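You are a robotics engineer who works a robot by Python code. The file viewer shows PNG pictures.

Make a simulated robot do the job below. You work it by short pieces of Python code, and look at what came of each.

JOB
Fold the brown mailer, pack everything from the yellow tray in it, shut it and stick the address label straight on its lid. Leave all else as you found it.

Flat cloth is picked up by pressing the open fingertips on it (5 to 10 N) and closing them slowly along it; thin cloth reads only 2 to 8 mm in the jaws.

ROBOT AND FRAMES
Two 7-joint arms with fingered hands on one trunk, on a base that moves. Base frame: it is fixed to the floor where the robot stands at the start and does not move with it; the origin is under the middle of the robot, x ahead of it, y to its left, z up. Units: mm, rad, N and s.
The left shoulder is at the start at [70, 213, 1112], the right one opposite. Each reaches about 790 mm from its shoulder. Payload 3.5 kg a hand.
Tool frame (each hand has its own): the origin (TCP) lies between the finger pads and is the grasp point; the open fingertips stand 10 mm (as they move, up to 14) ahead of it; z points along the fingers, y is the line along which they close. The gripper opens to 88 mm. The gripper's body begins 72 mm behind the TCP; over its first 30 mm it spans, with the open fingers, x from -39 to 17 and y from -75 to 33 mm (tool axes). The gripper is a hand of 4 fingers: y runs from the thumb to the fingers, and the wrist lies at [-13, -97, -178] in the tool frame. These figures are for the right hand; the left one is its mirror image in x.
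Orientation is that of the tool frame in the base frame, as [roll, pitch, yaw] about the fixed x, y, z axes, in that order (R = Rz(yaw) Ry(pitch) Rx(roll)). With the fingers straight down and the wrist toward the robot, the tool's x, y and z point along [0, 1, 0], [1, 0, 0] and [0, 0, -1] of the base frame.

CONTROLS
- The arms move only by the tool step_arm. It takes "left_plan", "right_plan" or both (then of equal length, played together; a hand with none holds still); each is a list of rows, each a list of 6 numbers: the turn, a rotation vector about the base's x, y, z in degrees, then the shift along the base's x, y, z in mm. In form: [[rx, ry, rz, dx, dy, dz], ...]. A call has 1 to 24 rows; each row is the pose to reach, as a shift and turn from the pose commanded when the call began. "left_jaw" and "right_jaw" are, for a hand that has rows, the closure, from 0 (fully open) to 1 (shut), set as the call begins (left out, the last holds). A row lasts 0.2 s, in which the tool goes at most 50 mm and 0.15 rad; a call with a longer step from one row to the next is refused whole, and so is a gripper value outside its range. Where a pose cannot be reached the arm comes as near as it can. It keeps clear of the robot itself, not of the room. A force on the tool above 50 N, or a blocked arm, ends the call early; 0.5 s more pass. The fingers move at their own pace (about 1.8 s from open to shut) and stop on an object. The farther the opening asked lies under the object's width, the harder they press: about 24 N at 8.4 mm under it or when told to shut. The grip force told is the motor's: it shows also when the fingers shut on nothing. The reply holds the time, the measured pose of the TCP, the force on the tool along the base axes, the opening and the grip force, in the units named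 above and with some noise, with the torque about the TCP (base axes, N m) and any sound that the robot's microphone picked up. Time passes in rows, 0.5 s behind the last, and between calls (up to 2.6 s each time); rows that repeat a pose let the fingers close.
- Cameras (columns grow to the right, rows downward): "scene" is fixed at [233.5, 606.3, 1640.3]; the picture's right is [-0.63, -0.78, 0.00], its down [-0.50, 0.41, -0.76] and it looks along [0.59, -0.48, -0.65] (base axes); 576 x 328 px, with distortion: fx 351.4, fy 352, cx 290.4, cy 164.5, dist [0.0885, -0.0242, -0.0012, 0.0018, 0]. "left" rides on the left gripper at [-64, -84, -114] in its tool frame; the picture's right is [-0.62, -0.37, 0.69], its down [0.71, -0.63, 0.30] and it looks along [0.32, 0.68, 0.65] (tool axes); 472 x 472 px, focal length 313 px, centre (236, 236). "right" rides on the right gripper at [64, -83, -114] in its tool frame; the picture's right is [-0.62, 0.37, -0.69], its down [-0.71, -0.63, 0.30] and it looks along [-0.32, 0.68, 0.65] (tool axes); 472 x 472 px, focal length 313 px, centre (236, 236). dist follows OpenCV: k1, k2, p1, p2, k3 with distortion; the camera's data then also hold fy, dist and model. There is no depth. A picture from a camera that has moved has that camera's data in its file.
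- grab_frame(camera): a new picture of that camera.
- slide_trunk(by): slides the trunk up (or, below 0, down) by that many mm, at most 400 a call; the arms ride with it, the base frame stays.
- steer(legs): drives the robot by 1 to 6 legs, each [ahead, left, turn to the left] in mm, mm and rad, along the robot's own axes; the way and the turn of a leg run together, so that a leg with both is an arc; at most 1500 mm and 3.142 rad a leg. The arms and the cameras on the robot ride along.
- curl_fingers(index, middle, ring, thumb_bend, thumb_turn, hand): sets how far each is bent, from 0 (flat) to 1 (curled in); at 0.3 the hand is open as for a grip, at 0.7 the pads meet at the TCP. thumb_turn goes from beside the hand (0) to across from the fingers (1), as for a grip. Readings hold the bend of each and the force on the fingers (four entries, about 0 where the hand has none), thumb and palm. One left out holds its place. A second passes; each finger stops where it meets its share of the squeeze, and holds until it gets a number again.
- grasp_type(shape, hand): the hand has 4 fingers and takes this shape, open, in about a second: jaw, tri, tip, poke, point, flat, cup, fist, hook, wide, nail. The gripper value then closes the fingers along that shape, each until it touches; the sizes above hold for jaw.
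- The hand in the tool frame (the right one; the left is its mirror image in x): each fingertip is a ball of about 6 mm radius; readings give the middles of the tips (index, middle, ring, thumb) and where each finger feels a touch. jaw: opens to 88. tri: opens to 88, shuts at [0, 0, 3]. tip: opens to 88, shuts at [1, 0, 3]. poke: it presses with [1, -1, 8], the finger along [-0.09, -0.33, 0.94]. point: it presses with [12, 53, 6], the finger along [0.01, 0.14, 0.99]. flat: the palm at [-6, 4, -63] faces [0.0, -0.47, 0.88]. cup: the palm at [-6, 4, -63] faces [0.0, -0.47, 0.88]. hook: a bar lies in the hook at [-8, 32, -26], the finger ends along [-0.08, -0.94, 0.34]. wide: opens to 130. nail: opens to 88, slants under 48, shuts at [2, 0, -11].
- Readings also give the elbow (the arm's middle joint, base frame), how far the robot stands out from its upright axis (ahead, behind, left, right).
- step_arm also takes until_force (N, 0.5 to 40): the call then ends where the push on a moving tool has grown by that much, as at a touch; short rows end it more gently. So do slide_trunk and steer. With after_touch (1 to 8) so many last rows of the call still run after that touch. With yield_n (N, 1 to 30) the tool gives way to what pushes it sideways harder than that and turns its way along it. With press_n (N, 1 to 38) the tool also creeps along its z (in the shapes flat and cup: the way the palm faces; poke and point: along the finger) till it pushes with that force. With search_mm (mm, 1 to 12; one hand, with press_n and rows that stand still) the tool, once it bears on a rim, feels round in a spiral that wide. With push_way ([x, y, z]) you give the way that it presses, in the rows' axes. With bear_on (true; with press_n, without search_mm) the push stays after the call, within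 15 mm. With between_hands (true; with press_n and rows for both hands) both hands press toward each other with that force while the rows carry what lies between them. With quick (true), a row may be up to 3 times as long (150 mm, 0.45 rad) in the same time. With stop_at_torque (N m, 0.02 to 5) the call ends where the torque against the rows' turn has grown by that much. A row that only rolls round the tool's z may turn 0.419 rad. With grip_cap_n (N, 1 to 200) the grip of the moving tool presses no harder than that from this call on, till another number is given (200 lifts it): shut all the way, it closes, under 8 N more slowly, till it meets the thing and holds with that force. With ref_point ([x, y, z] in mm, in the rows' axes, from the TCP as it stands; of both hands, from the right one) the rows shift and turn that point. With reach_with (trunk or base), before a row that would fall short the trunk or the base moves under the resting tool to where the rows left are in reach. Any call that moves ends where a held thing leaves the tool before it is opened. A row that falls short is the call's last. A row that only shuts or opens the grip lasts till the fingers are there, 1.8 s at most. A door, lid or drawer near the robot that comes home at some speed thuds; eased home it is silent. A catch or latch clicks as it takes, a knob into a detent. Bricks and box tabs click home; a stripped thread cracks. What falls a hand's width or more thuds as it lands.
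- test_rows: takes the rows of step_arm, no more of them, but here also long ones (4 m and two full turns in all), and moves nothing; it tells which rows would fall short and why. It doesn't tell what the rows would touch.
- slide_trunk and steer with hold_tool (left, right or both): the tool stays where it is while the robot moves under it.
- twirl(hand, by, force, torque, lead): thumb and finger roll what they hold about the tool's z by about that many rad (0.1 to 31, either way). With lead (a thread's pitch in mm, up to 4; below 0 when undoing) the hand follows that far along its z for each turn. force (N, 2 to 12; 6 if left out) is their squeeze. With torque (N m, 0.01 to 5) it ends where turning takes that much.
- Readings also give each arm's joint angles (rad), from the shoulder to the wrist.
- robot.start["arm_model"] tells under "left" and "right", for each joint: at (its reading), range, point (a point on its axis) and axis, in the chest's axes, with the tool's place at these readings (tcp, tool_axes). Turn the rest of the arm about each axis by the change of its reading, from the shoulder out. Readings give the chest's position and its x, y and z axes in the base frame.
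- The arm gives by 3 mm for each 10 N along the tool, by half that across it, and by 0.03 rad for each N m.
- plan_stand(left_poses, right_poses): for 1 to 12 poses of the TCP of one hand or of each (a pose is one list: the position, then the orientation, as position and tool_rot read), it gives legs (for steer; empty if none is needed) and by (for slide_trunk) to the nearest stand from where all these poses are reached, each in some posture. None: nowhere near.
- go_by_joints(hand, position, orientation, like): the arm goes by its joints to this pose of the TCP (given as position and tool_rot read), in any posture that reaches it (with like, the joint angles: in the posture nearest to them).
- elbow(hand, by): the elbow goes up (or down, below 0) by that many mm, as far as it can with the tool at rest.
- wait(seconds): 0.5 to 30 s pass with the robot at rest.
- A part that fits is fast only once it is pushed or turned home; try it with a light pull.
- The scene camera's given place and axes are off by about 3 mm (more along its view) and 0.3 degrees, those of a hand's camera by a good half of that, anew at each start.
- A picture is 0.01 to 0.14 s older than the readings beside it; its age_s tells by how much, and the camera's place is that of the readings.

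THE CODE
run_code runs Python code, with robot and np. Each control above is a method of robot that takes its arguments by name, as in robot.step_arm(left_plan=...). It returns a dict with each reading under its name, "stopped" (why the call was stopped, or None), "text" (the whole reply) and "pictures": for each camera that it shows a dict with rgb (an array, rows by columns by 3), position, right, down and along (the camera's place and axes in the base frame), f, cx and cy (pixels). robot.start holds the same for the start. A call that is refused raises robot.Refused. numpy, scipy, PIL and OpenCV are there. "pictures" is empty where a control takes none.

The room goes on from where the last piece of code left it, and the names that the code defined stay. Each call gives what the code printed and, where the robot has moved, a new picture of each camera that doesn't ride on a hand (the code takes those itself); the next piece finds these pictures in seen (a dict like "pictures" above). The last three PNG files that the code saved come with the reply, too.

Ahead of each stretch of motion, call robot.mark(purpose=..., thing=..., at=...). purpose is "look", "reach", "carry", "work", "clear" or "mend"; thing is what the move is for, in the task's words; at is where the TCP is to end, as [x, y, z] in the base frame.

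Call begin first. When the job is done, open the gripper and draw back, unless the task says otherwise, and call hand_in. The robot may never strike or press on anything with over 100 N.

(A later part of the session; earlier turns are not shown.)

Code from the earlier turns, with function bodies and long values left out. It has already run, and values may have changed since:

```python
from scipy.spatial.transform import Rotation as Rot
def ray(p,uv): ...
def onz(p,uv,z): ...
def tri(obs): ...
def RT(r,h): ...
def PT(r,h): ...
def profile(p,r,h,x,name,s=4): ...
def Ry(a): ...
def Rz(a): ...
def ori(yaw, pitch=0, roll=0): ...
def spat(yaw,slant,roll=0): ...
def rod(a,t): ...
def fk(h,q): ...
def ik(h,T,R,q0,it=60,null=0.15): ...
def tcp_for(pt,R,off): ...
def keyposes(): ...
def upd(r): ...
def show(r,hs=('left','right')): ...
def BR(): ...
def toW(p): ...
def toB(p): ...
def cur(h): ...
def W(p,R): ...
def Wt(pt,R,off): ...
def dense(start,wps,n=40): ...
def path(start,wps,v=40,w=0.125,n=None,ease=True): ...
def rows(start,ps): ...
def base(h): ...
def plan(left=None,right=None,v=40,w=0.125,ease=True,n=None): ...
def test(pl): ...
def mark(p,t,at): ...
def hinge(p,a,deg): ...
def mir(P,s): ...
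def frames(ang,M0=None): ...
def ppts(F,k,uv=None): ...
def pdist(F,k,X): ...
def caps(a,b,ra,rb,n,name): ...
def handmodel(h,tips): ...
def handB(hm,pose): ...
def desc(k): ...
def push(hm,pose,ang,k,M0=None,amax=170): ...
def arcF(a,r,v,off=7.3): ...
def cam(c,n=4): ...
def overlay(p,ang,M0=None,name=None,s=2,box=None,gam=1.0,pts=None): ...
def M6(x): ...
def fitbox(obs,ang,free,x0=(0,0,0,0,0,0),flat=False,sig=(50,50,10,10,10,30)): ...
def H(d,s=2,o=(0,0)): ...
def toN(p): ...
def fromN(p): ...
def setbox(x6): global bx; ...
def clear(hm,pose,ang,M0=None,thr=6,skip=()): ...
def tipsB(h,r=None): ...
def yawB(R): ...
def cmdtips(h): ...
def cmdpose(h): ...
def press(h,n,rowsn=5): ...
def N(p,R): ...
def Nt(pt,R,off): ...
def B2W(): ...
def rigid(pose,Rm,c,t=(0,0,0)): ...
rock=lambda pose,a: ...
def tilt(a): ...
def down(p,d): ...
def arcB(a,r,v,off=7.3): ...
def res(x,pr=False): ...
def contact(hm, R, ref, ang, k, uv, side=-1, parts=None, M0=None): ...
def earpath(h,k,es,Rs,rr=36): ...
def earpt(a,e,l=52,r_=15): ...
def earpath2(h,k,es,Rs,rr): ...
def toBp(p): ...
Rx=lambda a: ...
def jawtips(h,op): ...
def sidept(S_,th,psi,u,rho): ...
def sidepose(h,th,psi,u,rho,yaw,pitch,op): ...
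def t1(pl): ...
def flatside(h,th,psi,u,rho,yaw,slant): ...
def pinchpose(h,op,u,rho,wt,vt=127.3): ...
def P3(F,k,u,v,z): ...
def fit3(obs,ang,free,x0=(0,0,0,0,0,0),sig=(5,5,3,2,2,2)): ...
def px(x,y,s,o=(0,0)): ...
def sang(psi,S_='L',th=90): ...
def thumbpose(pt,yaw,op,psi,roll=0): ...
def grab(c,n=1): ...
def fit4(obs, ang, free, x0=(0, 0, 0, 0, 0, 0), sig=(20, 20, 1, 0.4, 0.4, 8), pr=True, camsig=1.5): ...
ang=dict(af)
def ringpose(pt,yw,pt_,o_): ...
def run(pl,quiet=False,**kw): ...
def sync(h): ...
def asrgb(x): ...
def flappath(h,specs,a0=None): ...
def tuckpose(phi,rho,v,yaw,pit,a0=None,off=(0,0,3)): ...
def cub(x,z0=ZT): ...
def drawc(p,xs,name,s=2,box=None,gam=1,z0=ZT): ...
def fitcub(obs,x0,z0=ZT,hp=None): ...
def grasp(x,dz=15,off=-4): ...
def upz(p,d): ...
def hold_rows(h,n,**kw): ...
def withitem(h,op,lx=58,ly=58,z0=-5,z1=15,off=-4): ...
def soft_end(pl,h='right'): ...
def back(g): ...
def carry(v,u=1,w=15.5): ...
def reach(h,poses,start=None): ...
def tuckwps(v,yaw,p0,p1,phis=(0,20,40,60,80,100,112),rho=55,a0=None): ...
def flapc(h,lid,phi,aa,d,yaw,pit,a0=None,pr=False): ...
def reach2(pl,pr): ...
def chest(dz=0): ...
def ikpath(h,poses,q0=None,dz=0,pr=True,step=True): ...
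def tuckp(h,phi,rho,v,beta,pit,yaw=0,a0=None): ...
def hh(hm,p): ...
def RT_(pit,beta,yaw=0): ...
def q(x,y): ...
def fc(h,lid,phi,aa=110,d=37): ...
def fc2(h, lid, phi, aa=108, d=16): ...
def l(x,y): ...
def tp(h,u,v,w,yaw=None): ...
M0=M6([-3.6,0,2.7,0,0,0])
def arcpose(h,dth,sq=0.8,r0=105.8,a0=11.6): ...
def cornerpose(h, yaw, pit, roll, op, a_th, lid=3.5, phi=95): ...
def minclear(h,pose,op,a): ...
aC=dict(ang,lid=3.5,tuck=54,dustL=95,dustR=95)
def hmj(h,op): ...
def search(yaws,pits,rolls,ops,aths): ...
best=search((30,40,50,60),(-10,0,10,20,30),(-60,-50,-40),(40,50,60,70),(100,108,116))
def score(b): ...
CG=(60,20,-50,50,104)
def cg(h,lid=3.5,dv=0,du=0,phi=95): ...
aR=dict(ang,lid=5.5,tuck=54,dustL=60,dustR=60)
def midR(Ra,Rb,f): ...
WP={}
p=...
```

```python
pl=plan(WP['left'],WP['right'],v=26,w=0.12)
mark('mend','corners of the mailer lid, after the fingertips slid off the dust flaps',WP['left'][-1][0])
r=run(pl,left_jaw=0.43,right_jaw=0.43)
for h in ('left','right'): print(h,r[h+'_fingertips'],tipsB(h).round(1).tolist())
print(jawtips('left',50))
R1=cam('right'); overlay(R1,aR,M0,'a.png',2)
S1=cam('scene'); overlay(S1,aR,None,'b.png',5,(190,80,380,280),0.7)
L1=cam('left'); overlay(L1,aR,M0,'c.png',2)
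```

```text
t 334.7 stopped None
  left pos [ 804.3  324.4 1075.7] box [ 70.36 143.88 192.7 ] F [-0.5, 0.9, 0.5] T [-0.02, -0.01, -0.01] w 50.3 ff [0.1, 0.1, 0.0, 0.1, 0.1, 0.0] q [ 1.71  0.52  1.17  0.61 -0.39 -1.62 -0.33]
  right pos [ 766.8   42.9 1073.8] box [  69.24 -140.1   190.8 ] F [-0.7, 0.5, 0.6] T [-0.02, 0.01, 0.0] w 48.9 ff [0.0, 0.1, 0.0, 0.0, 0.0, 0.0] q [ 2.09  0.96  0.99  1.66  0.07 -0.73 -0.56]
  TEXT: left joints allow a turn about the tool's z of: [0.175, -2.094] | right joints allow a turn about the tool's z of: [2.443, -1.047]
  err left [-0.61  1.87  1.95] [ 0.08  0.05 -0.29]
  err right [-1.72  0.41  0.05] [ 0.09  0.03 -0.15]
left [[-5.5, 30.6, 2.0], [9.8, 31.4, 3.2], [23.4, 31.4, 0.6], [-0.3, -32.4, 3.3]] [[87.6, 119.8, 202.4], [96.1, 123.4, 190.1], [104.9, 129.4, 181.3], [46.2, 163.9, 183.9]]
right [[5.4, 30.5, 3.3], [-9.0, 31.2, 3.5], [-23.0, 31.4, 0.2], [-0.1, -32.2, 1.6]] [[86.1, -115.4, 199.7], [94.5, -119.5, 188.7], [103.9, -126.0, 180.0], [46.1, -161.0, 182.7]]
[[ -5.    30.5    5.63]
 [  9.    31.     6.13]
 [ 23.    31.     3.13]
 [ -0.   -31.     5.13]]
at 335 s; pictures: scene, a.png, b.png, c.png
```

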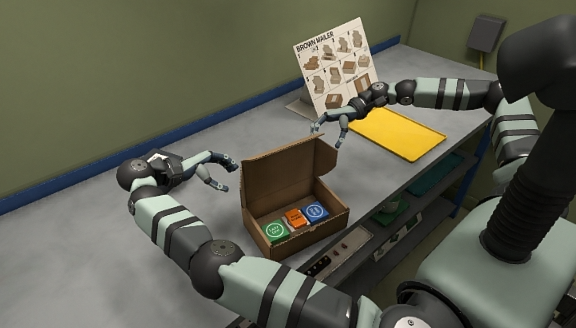

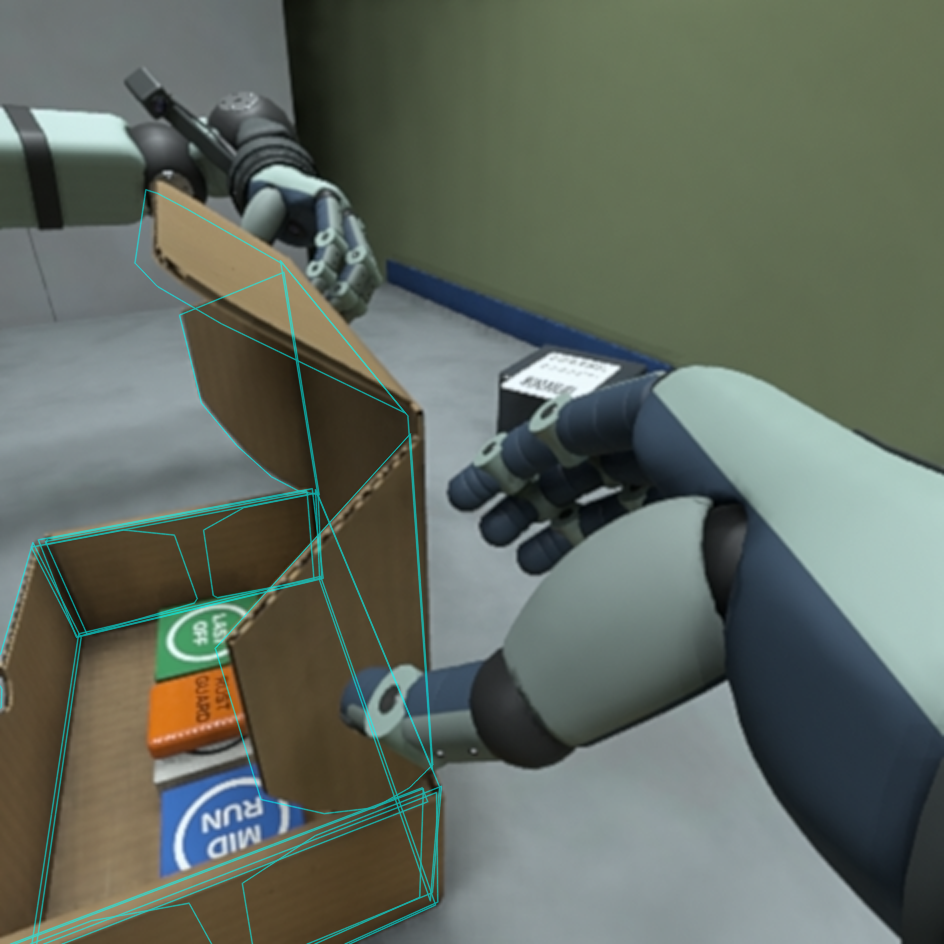

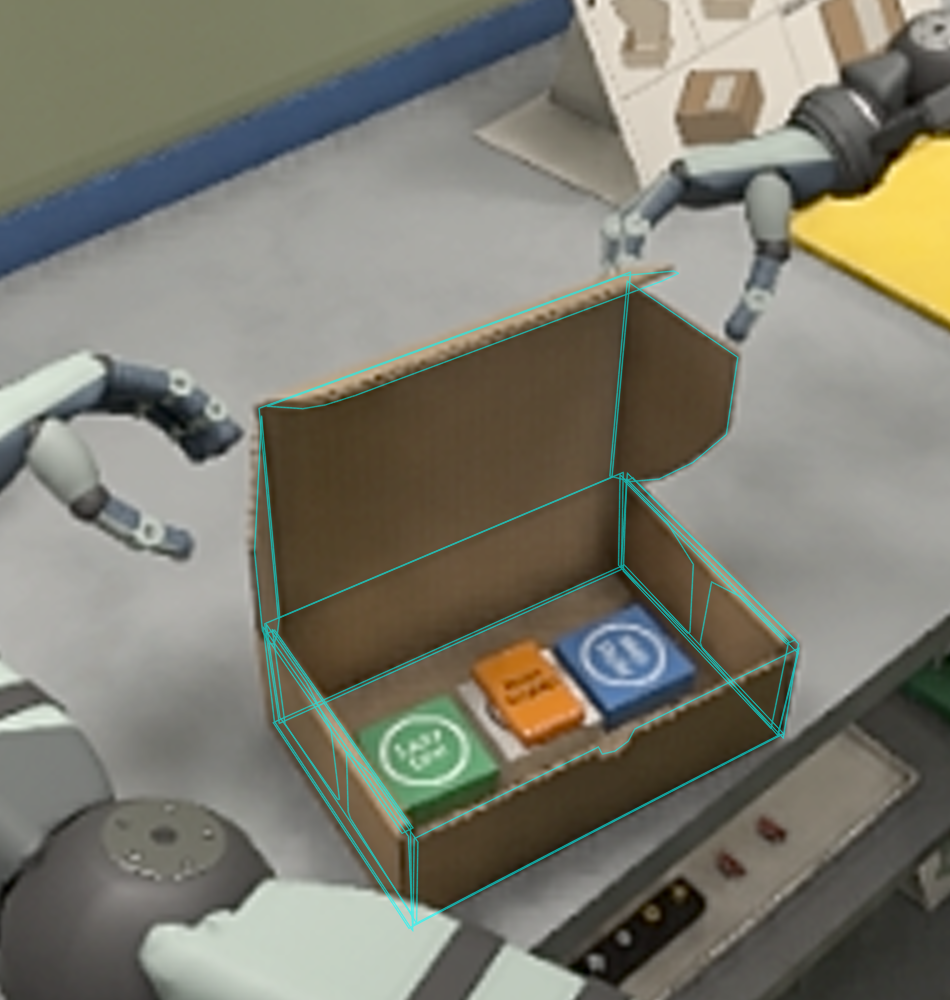

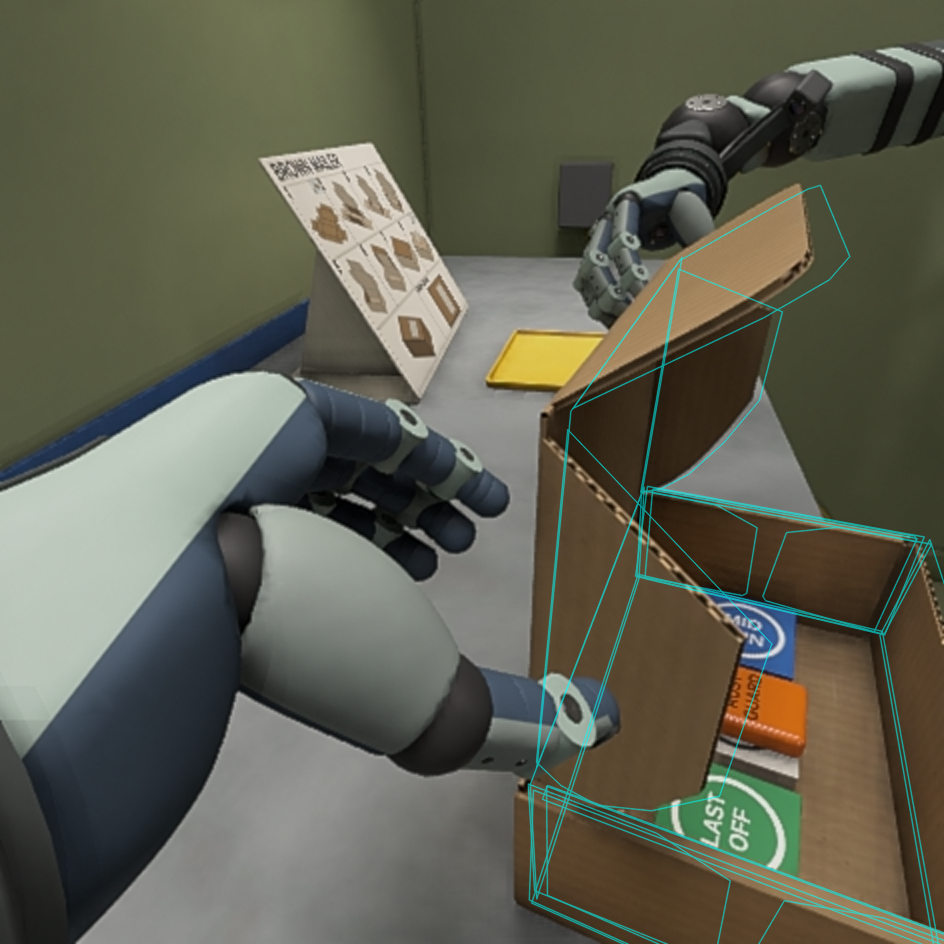

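```python
L1=cam('left',8); R1=cam('right',8); SIDE=(L1,R1)
overlay(L1,None,None,'a.png',4,(240,80,472,472),0.7); overlay(R1,None,None,'b.png',4,(0,80,240,472),0.7)
for nm,a,b in [('lid top L',(545,412),(283,262)),('lid top R',(681,257),(422,411)),('tuck tip L',(812,255),(158,180)),('tuck tip R',(800,186),(158,255)),('dustL c',(743,637),(180,314)),('dustR c',(773,308),(229,640))]:
    X,e=tri([(L1,l(*a)),(R1,l(*b))]); print(nm,toB(X).round(1),np.round(e,1))
for nm,p,uv in [('base back R',L1,(640,577)),('base front R',L1,(880,632)),('base back L',R1,(322,578)),('base front L',R1,(82,634))]: print(nm,toB(onz(p,l(*uv),883)).round(1))
```

```text
lid top L [ 74.9 111.3 224.3] [2.2 2.2]
lid top R [  73.  -109.1  225.5] [1.8 1.8]
tuck tip L [ 21.3  95.5 264.8] [1.4 1.4]
tuck tip R [ 20.9 -79.6 262.8] [1.5 1.5]
dustL c [ 19.1 138.9 192.4] [2.6 2.6]
dustR c [  20.  -139.4  193.8] [0.9 0.9]
base back R [  71.1 -118.6    0. ]
base front R [ -80.1 -120.     0. ]
base back L [ 74.2 118.6   0. ]
base front L [-78.9 119.9   0. ]
at 335 s; pictures: a.png, b.png
```

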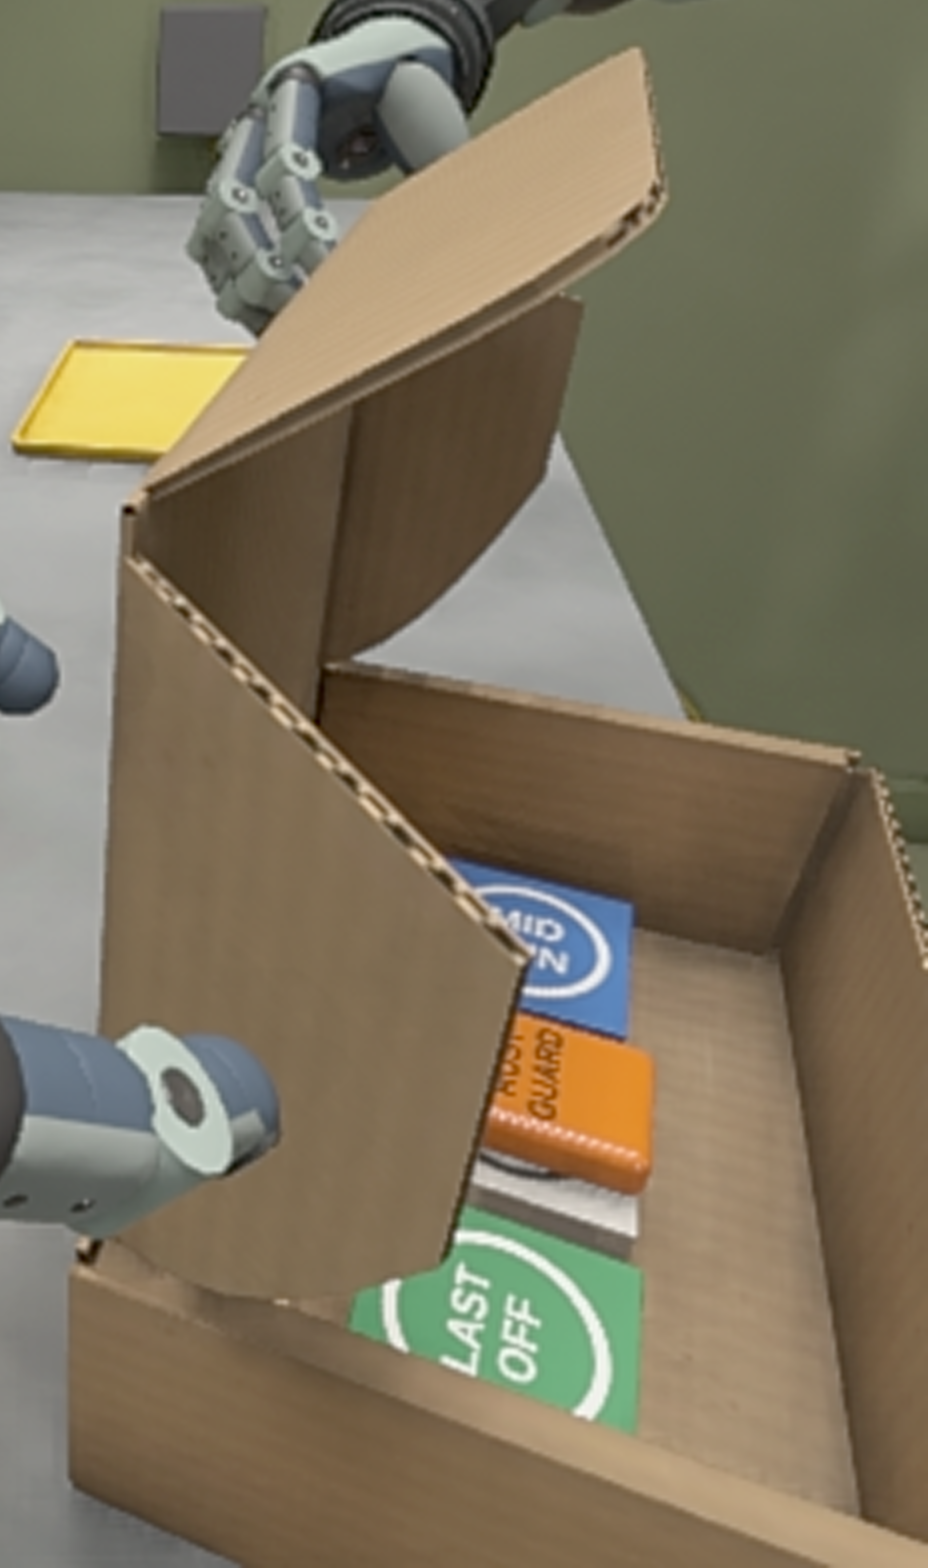

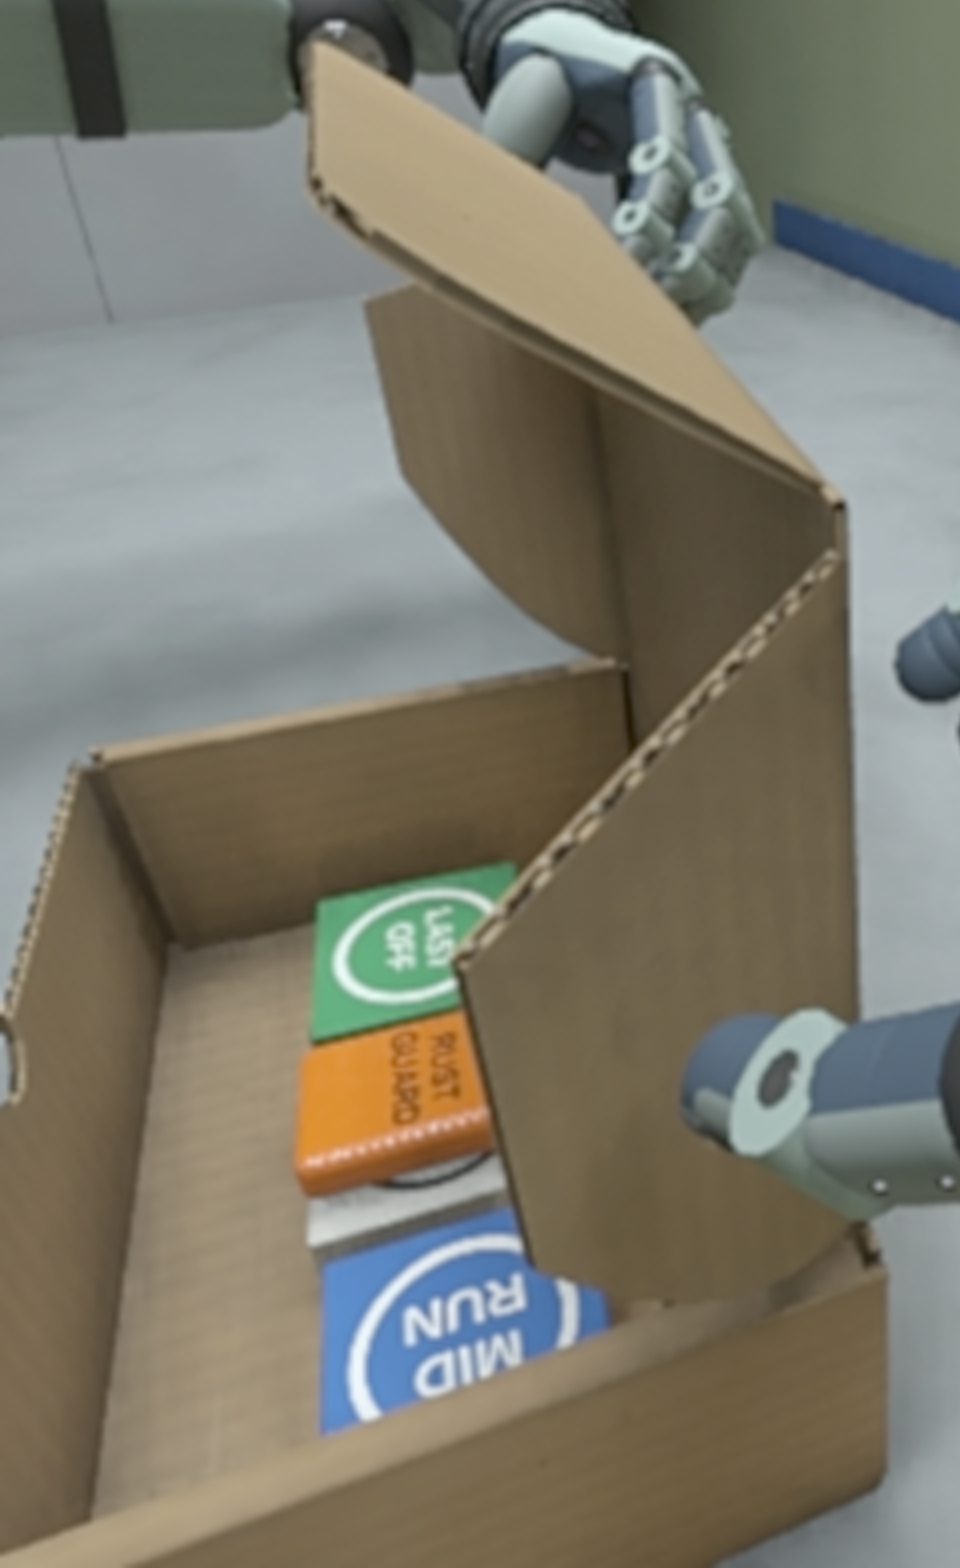

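```python
DV={'left':-5.0,'right':-3.8}
pl=plan([cg('left',3.5,20,4),cg('left',3.5,DV['left'],2)],[cg('right',3.5,20,4),cg('right',3.5,DV['right'],3)],v=13)
for h in pl: pl[h]=pl[h]+[pl[h][-1]]
mark('work','press both dust flaps inward',pl['left'][-1][0])
r=run(pl)
for h in ('left','right'): print(h,r[h+'_fingertips'],tipsB(h).round(1).tolist(),np.array(r[h+'_ft_force'])@BR())
a_=dict(aR,dustL=96,dustR=96,lid=5)
R1=cam('right'); overlay(R1,a_,M0,'a.png',2)
S1=cam('scene'); overlay(S1,a_,None,'b.png',5,(190,80,380,280),0.7)
L1=cam('left'); overlay(L1,a_,M0,'c.png',2)
```

```text
t 336.6 stopped None
  left pos [ 797.9  269.4 1072.5] box [ 71.06  88.52 189.5 ] F [-1.8, 1.1, 1.0] T [0.02, 0.03, -0.03] w 51.2 ff [0.0, 0.0, 0.0, 0.0, 1.7, 0.1] q [ 1.79  0.53  1.05  0.85 -0.46 -1.41 -0.28]
  right pos [ 773.4   93.7 1074. ] box [ 69.28 -88.87 191.  ] F [-0.7, -2.4, 1.2] T [-0.01, 0.06, 0.05] w 52.2 ff [0.0, 0.1, 0.0, 0.2, 1.9, 0.0] q [ 2.04  0.84  1.03  1.64  0.03 -0.62 -0.5 ]
  TEXT: left joints allow a turn about the tool's z of: [0.349, -2.094] | right joints allow a turn about the tool's z of: [2.443, -1.047]
  err left [ 1.1  -0.5  -1.25] [ 0.12 -0.05 -0.23]
  err right [-1.69 -0.16  0.25] [ 0.17 -0.11 -0.04]
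left [[-5.5, 30.6, 2.0], [9.8, 31.4, 3.2], [23.4, 31.4, 0.6], [-0.3, -32.4, 3.5]] [[88.3, 64.5, 199.2], [96.9, 68.0, 186.9], [105.6, 74.1, 178.1], [46.8, 108.4, 180.5]] [-1.93  0.86  1.  ]
right [[5.4, 30.5, 3.3], [-9.0, 31.2, 3.5], [-23.0, 31.4, 0.2], [0.2, -32.1, 3.1]] [[86.0, -64.2, 200.0], [94.5, -68.2, 189.0], [103.9, -74.7, 180.3], [45.4, -108.6, 182.1]] [-0.39 -2.47  1.2 ]
at 337 s; pictures: scene, a.png, b.png, c.png
```

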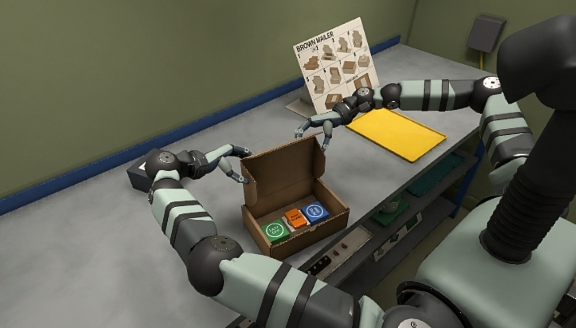

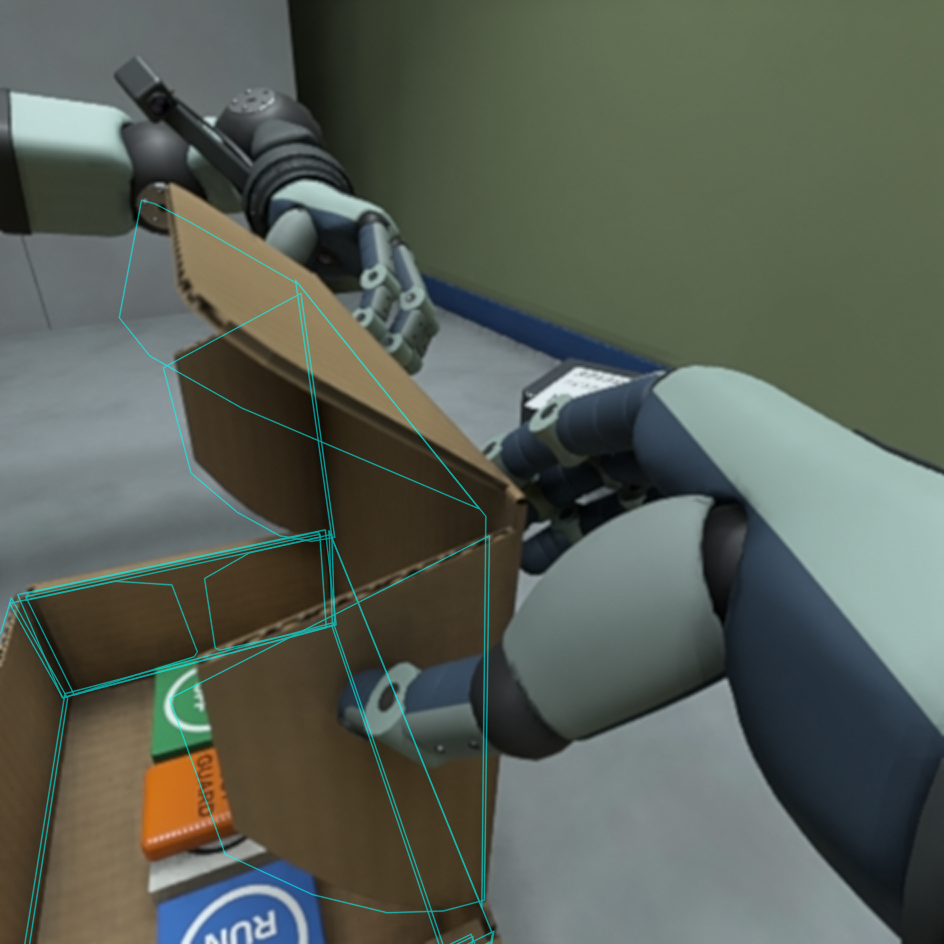

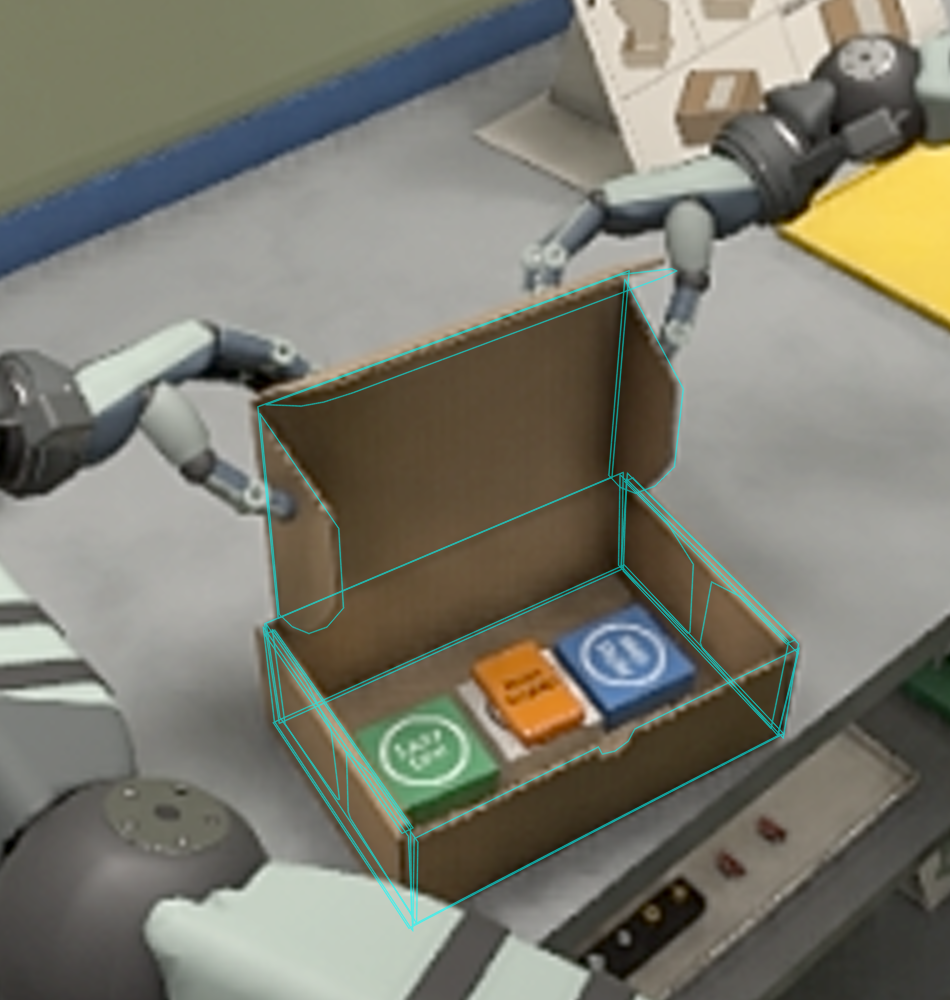

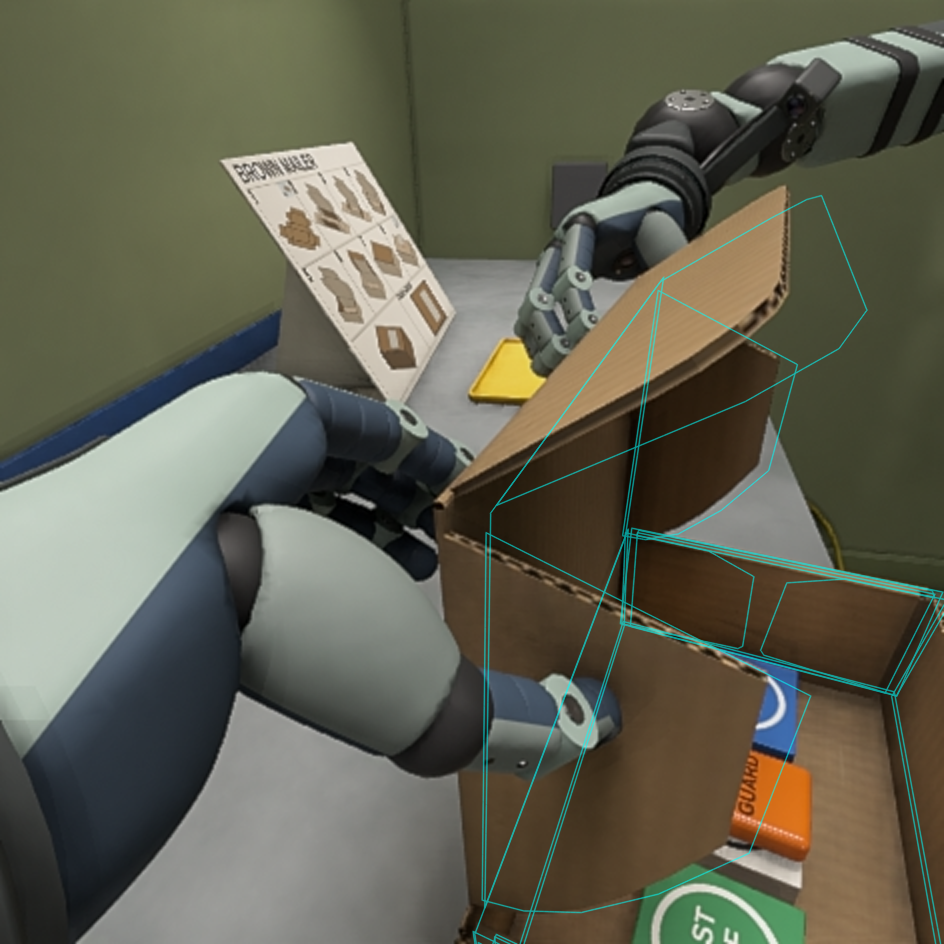

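```python
B0={h:base(h) for h in ('left','right')}; HGW=toW((76.5,0,76.5))
def arcp(h,t,dv=0): 
    p=rigid(B0[h],BR()@Ry(-t)@BR().T,HGW); s=1 if h=='left' else -1; return p[0]+BR()@np.array([0,s*dv,0]),p[1]
ths=[2.5,7,12,17,22,27,31,34]
pl={h:[arcp(h,t) for t in ths] for h in B0}
mark('work','draw the lid down',arcp('left',62)[0])
r=run(pl)
for h in ('left','right'): print(h,r[h+'_fingertips'],tipsB(h).round(1).tolist(),np.array(r[h+'_ft_force'])@BR())
a_=dict(aR,dustL=96,dustR=96,lid=36)
R1=cam('right'); overlay(R1,a_,M0,'a.png',2)
S1=cam('scene'); overlay(S1,a_,None,'b.png',5,(190,80,380,280),0.7)
L1=cam('left'); overlay(L1,a_,M0,'c.png',2)
```

```text
t 338.9 stopped None
  left pos [ 736.   279.7 1051.2] box [  8.35  90.8  168.2 ] F [0.5, 2.4, 1.1] T [0.04, 0.01, 0.0] w 49.5 ff [0.7, 0.0, 0.0, 0.0, 1.6, 0.0] q [ 2.2   0.76  0.47  1.55 -0.74 -0.84 -0.84]
  right pos [ 711.6  101.4 1052.2] box [  7.   -89.16 169.2 ] F [-0.3, -1.8, 1.0] T [-0.03, 0.03, -0.02] w 47.2 ff [1.0, 0.0, 0.0, 0.0, 1.8, 0.1] q [ 2.16  1.04  0.93  2.13 -0.02 -0.14 -1.08]
  TEXT: left joints allow a turn about the tool's z of: [0.524, -3.665] | right joints allow a turn about the tool's z of: [4.712, -3.142]
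  err left [1.16 1.79 0.64] [0.38 0.16 0.14]
  err right [-1.02 -0.44  1.08] [ 0.08 -0.15 -0.19]
left [[-4.1, 31.5, 3.1], [9.8, 31.4, 3.2], [23.4, 31.4, 0.6], [-0.1, -30.1, 2.2]] [[19.0, 65.9, 185.0], [31.3, 70.4, 180.4], [43.5, 76.5, 177.9], [-5.6, 110.0, 149.5]] [0.19 2.44 1.1 ]
right [[4.6, 28.5, 2.3], [-9.3, 29.5, 2.8], [-23.4, 23.0, 0.5], [-0.1, -31.9, 2.5]] [[15.8, -66.8, 185.3], [28.6, -70.3, 181.0], [38.3, -80.8, 174.5], [-7.5, -109.2, 149.0]] [-0.07 -1.82  1.  ]
at 339 s; pictures: scene, a.png, b.png, c.png
```

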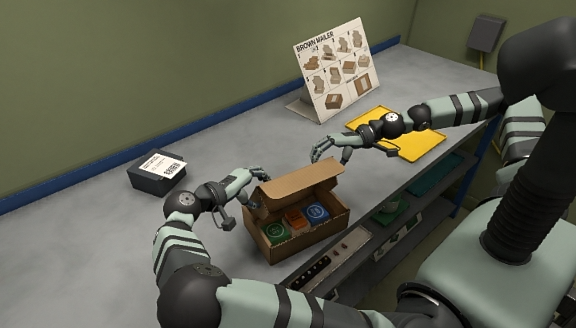

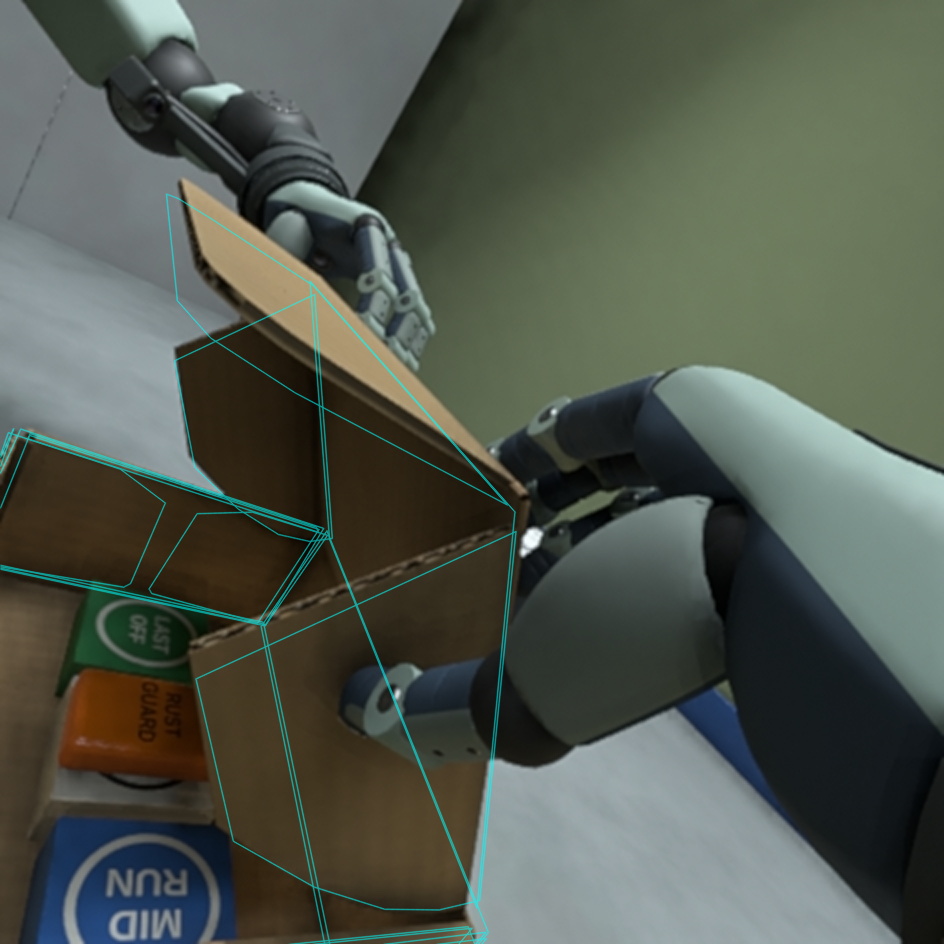

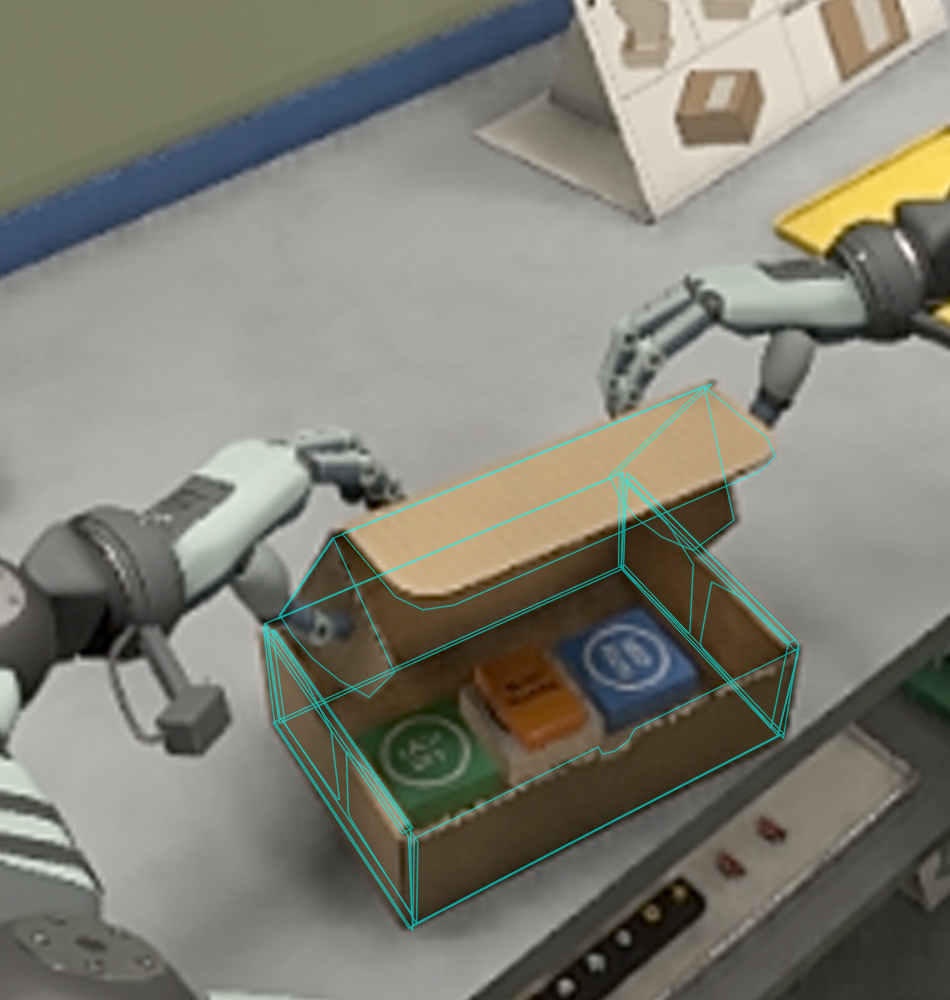

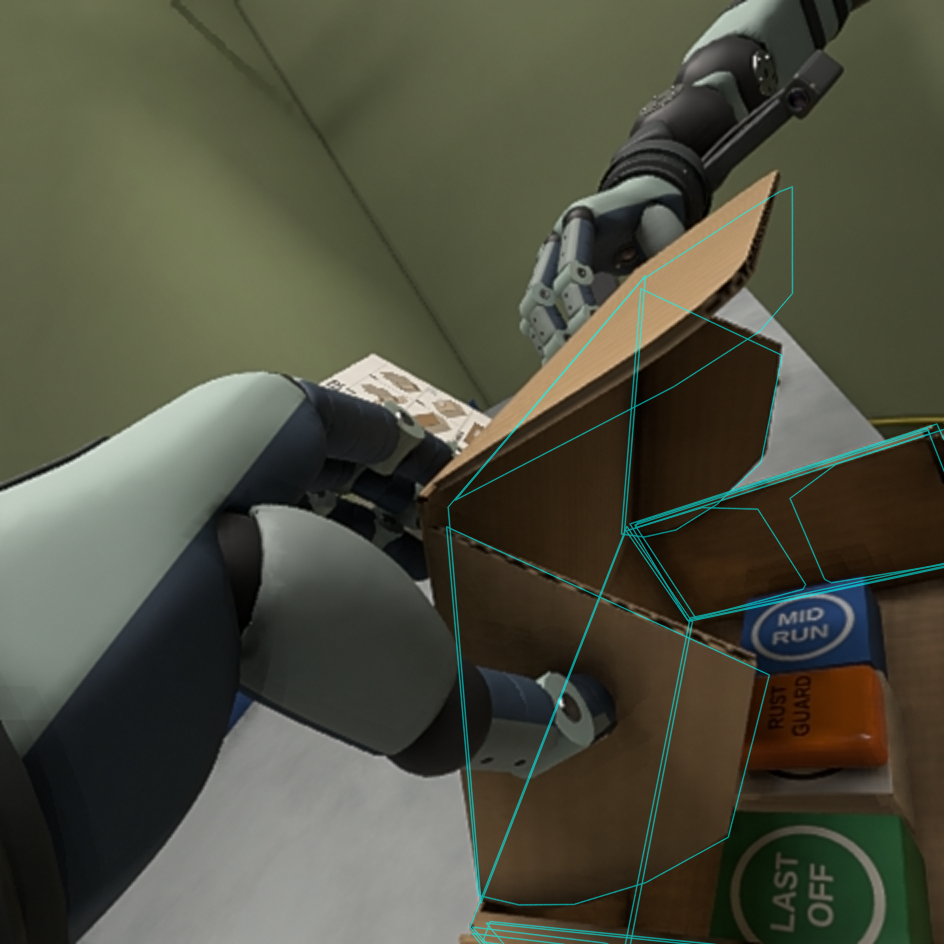

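```python
ths=[37,42,47,52,57,61,64,66]
pl={h:[arcp(h,t) for t in ths] for h in B0}
print(t1(pl))
r=run(pl)
for h in ('left','right'): print(h,r[h+'_fingertips'],tipsB(h).round(1).tolist(),np.array(r[h+'_ft_force'])@BR())
a_=dict(aR,dustL=96,dustR=96,lid=67,tuck=51)
R1=cam('right'); overlay(R1,a_,M0,'a.png',2)
S1=cam('scene'); overlay(S1,a_,None,'b.png',5,(190,80,380,280),0.7)
L1=cam('left'); overlay(L1,a_,M0,'c.png',2)
```

```text
(8, 'every row is in reach')
t 341.0 stopped None
  left pos [ 697.7  284.3 1001.7] box [-30.23  90.45 118.7 ] F [0.2, 2.3, 0.9] T [0.05, 0.01, -0.01] w 52.2 ff [1.0, 0.1, 0.0, 0.0, 1.9, 0.0] q [ 2.21  0.86  0.24  1.85 -0.9  -0.62 -1.6 ]
  right pos [ 672.6  106.3 1001.1] box [-32.31 -89.3  118.1 ] F [-1.0, -1.0, 0.4] T [-0.03, 0.03, -0.02] w 47.9 ff [0.7, 0.0, 0.0, 0.0, 1.6, 0.1] q [ 1.93  1.12  0.81  2.39 -0.36  0.16 -1.96]
  TEXT: left joints allow a turn about the tool's z of: [2.094, -5.236] | right joints allow a turn about the tool's z of: [0.349, -2.269]
  err left [0.31 1.44 1.7 ] [0.16 0.11 0.18]
  err right [-2.18 -0.58  0.19] [ 0.15 -0.06 -0.2 ]
left [[-6.1, 31.1, 3.2], [9.8, 31.4, 3.2], [23.4, 31.4, 0.6], [0.4, -31.6, 2.8]] [[-32.0, 65.1, 137.9], [-17.3, 70.0, 141.2], [-5.6, 76.2, 145.6], [-31.6, 110.4, 94.0]] [-0.1   2.31  0.9 ]
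right [[4.6, 28.5, 2.3], [-9.3, 29.5, 2.8], [-23.4, 23.0, 0.5], [-1.0, -32.0, 1.7]] [[-33.3, -66.9, 136.4], [-20.2, -70.4, 139.6], [-8.5, -80.9, 139.1], [-33.5, -110.3, 93.9]] [-0.86 -1.12  0.4 ]
at 341 s; pictures: scene, a.png, b.png, c.png
```

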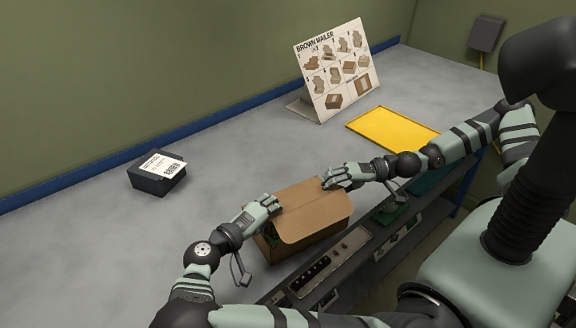

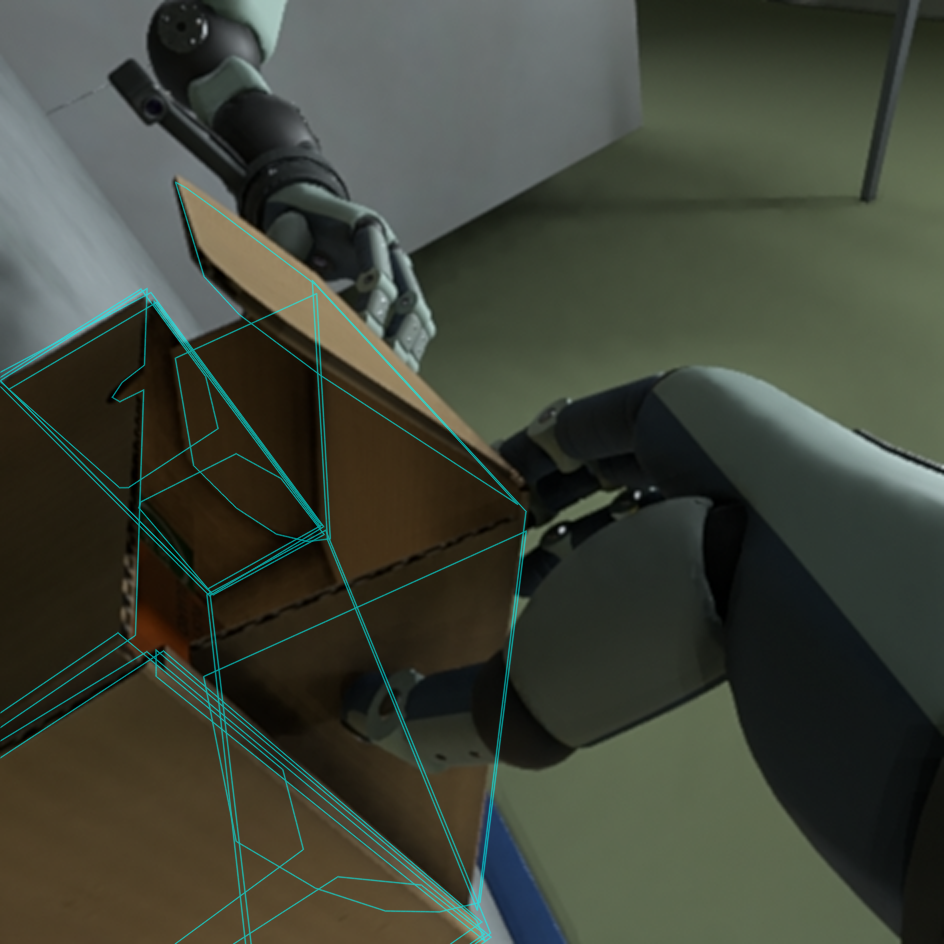

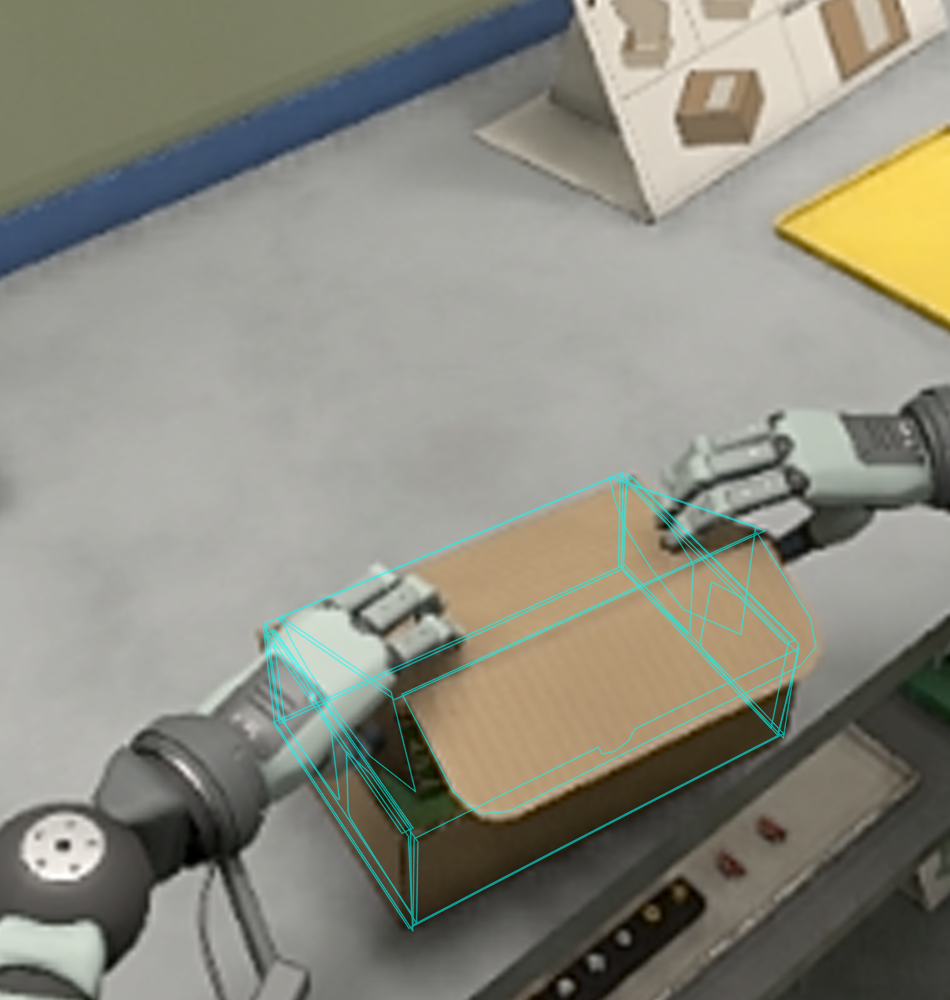

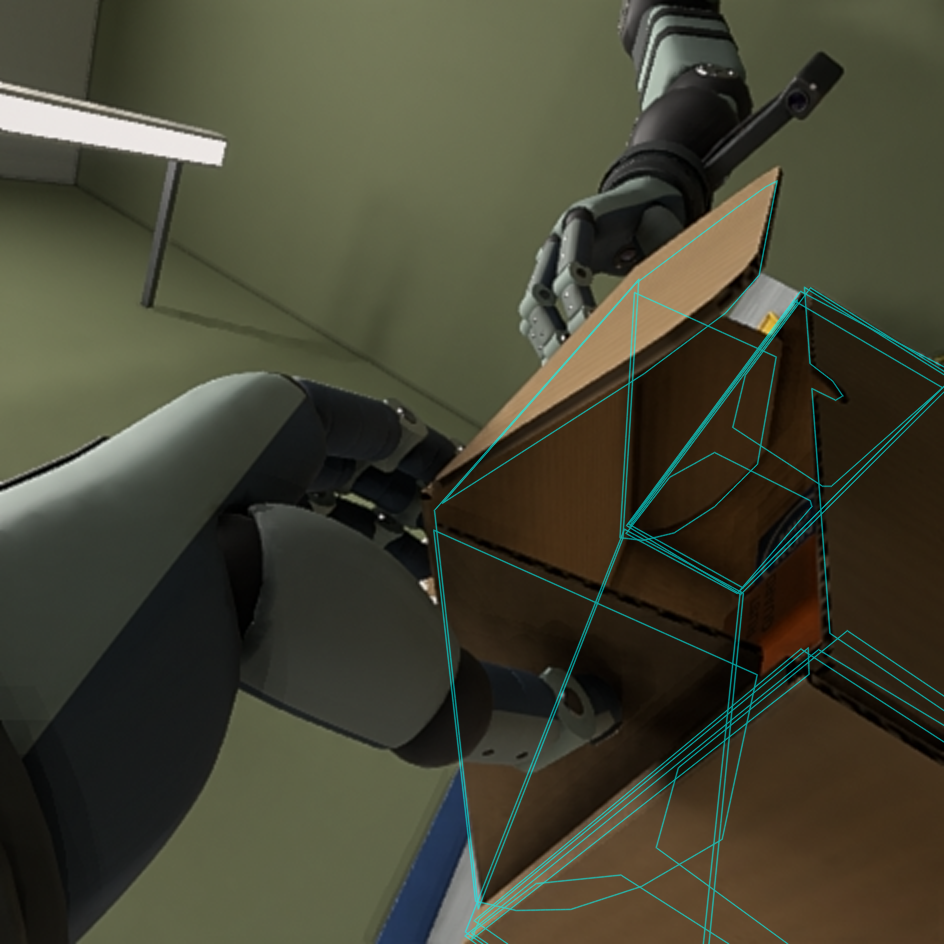

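```python
def onv(p,uv,v):
    d=ray(p,uv)@BR(); c=toB(p['position']); return c+d*(v-c[1])/d[1]
L1=cam('left',8); R1=cam('right',8)
print(toB(L1['position']).round(0),toB(R1['position']).round(0))
for nm,p,uv,v in [('ridge L',L1,(428,490),109),('ridge R',R1,(524,483),-108),('tuck tip L near',L1,(760,265),90),('tuck tip R near',R1,(197,258),-90),('tuck tip R far',L1,(779,169),-86),('tuck tip L far',R1,(180,178),86),
   ('hinge L',L1,(480,903),109),('hinge R',R1,(472,903),-108),('hinge R far',L1,(624,537),-108),('hinge L far',R1,(328,537),109),('front top R far',L1,(806,292),-115),('front top L far',R1,(148,295),115),('notch',L1,(845,397),0),('notch',R1,(110,399),0),('front top L near',L1,(826,645),112),('front top R near',R1,(122,640),-112)]:
    print(nm,onv(p,l(*uv),v).round(1))
overlay(L1,None,None,'a.png',4,(200,70,472,472),0.55); overlay(R1,None,None,'b.png',4,(0,70,280,472),0.55)
```

```text
[-139.  201.  123.] [-141. -199.  120.]
ridge L [-60.8 109.  144.2]
ridge R [ -62.8 -108.   143.6]
tuck tip L near [-119.9   90.   114.3]
tuck tip R near [-121.4  -90.   114.2]
tuck tip R far [-120.9  -86.   114.6]
tuck tip L far [-117.6   86.   115.4]
hinge L [ 69.  109.   77.4]
hinge R [  69.4 -108.    76.6]
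hinge R far [  76.4 -108.    75.1]
hinge L far [ 77.5 109.   76.6]
front top R far [ -82.7 -115.    74.8]
front top L far [-81.4 115.   75.6]
notch [-83.4   0.   65.2]
notch [-83.1   0.   65.3]
front top L near [-79.8 112.   74.1]
front top R near [ -82.5 -112.    73.4]
at 341 s; pictures: a.png, b.png
```

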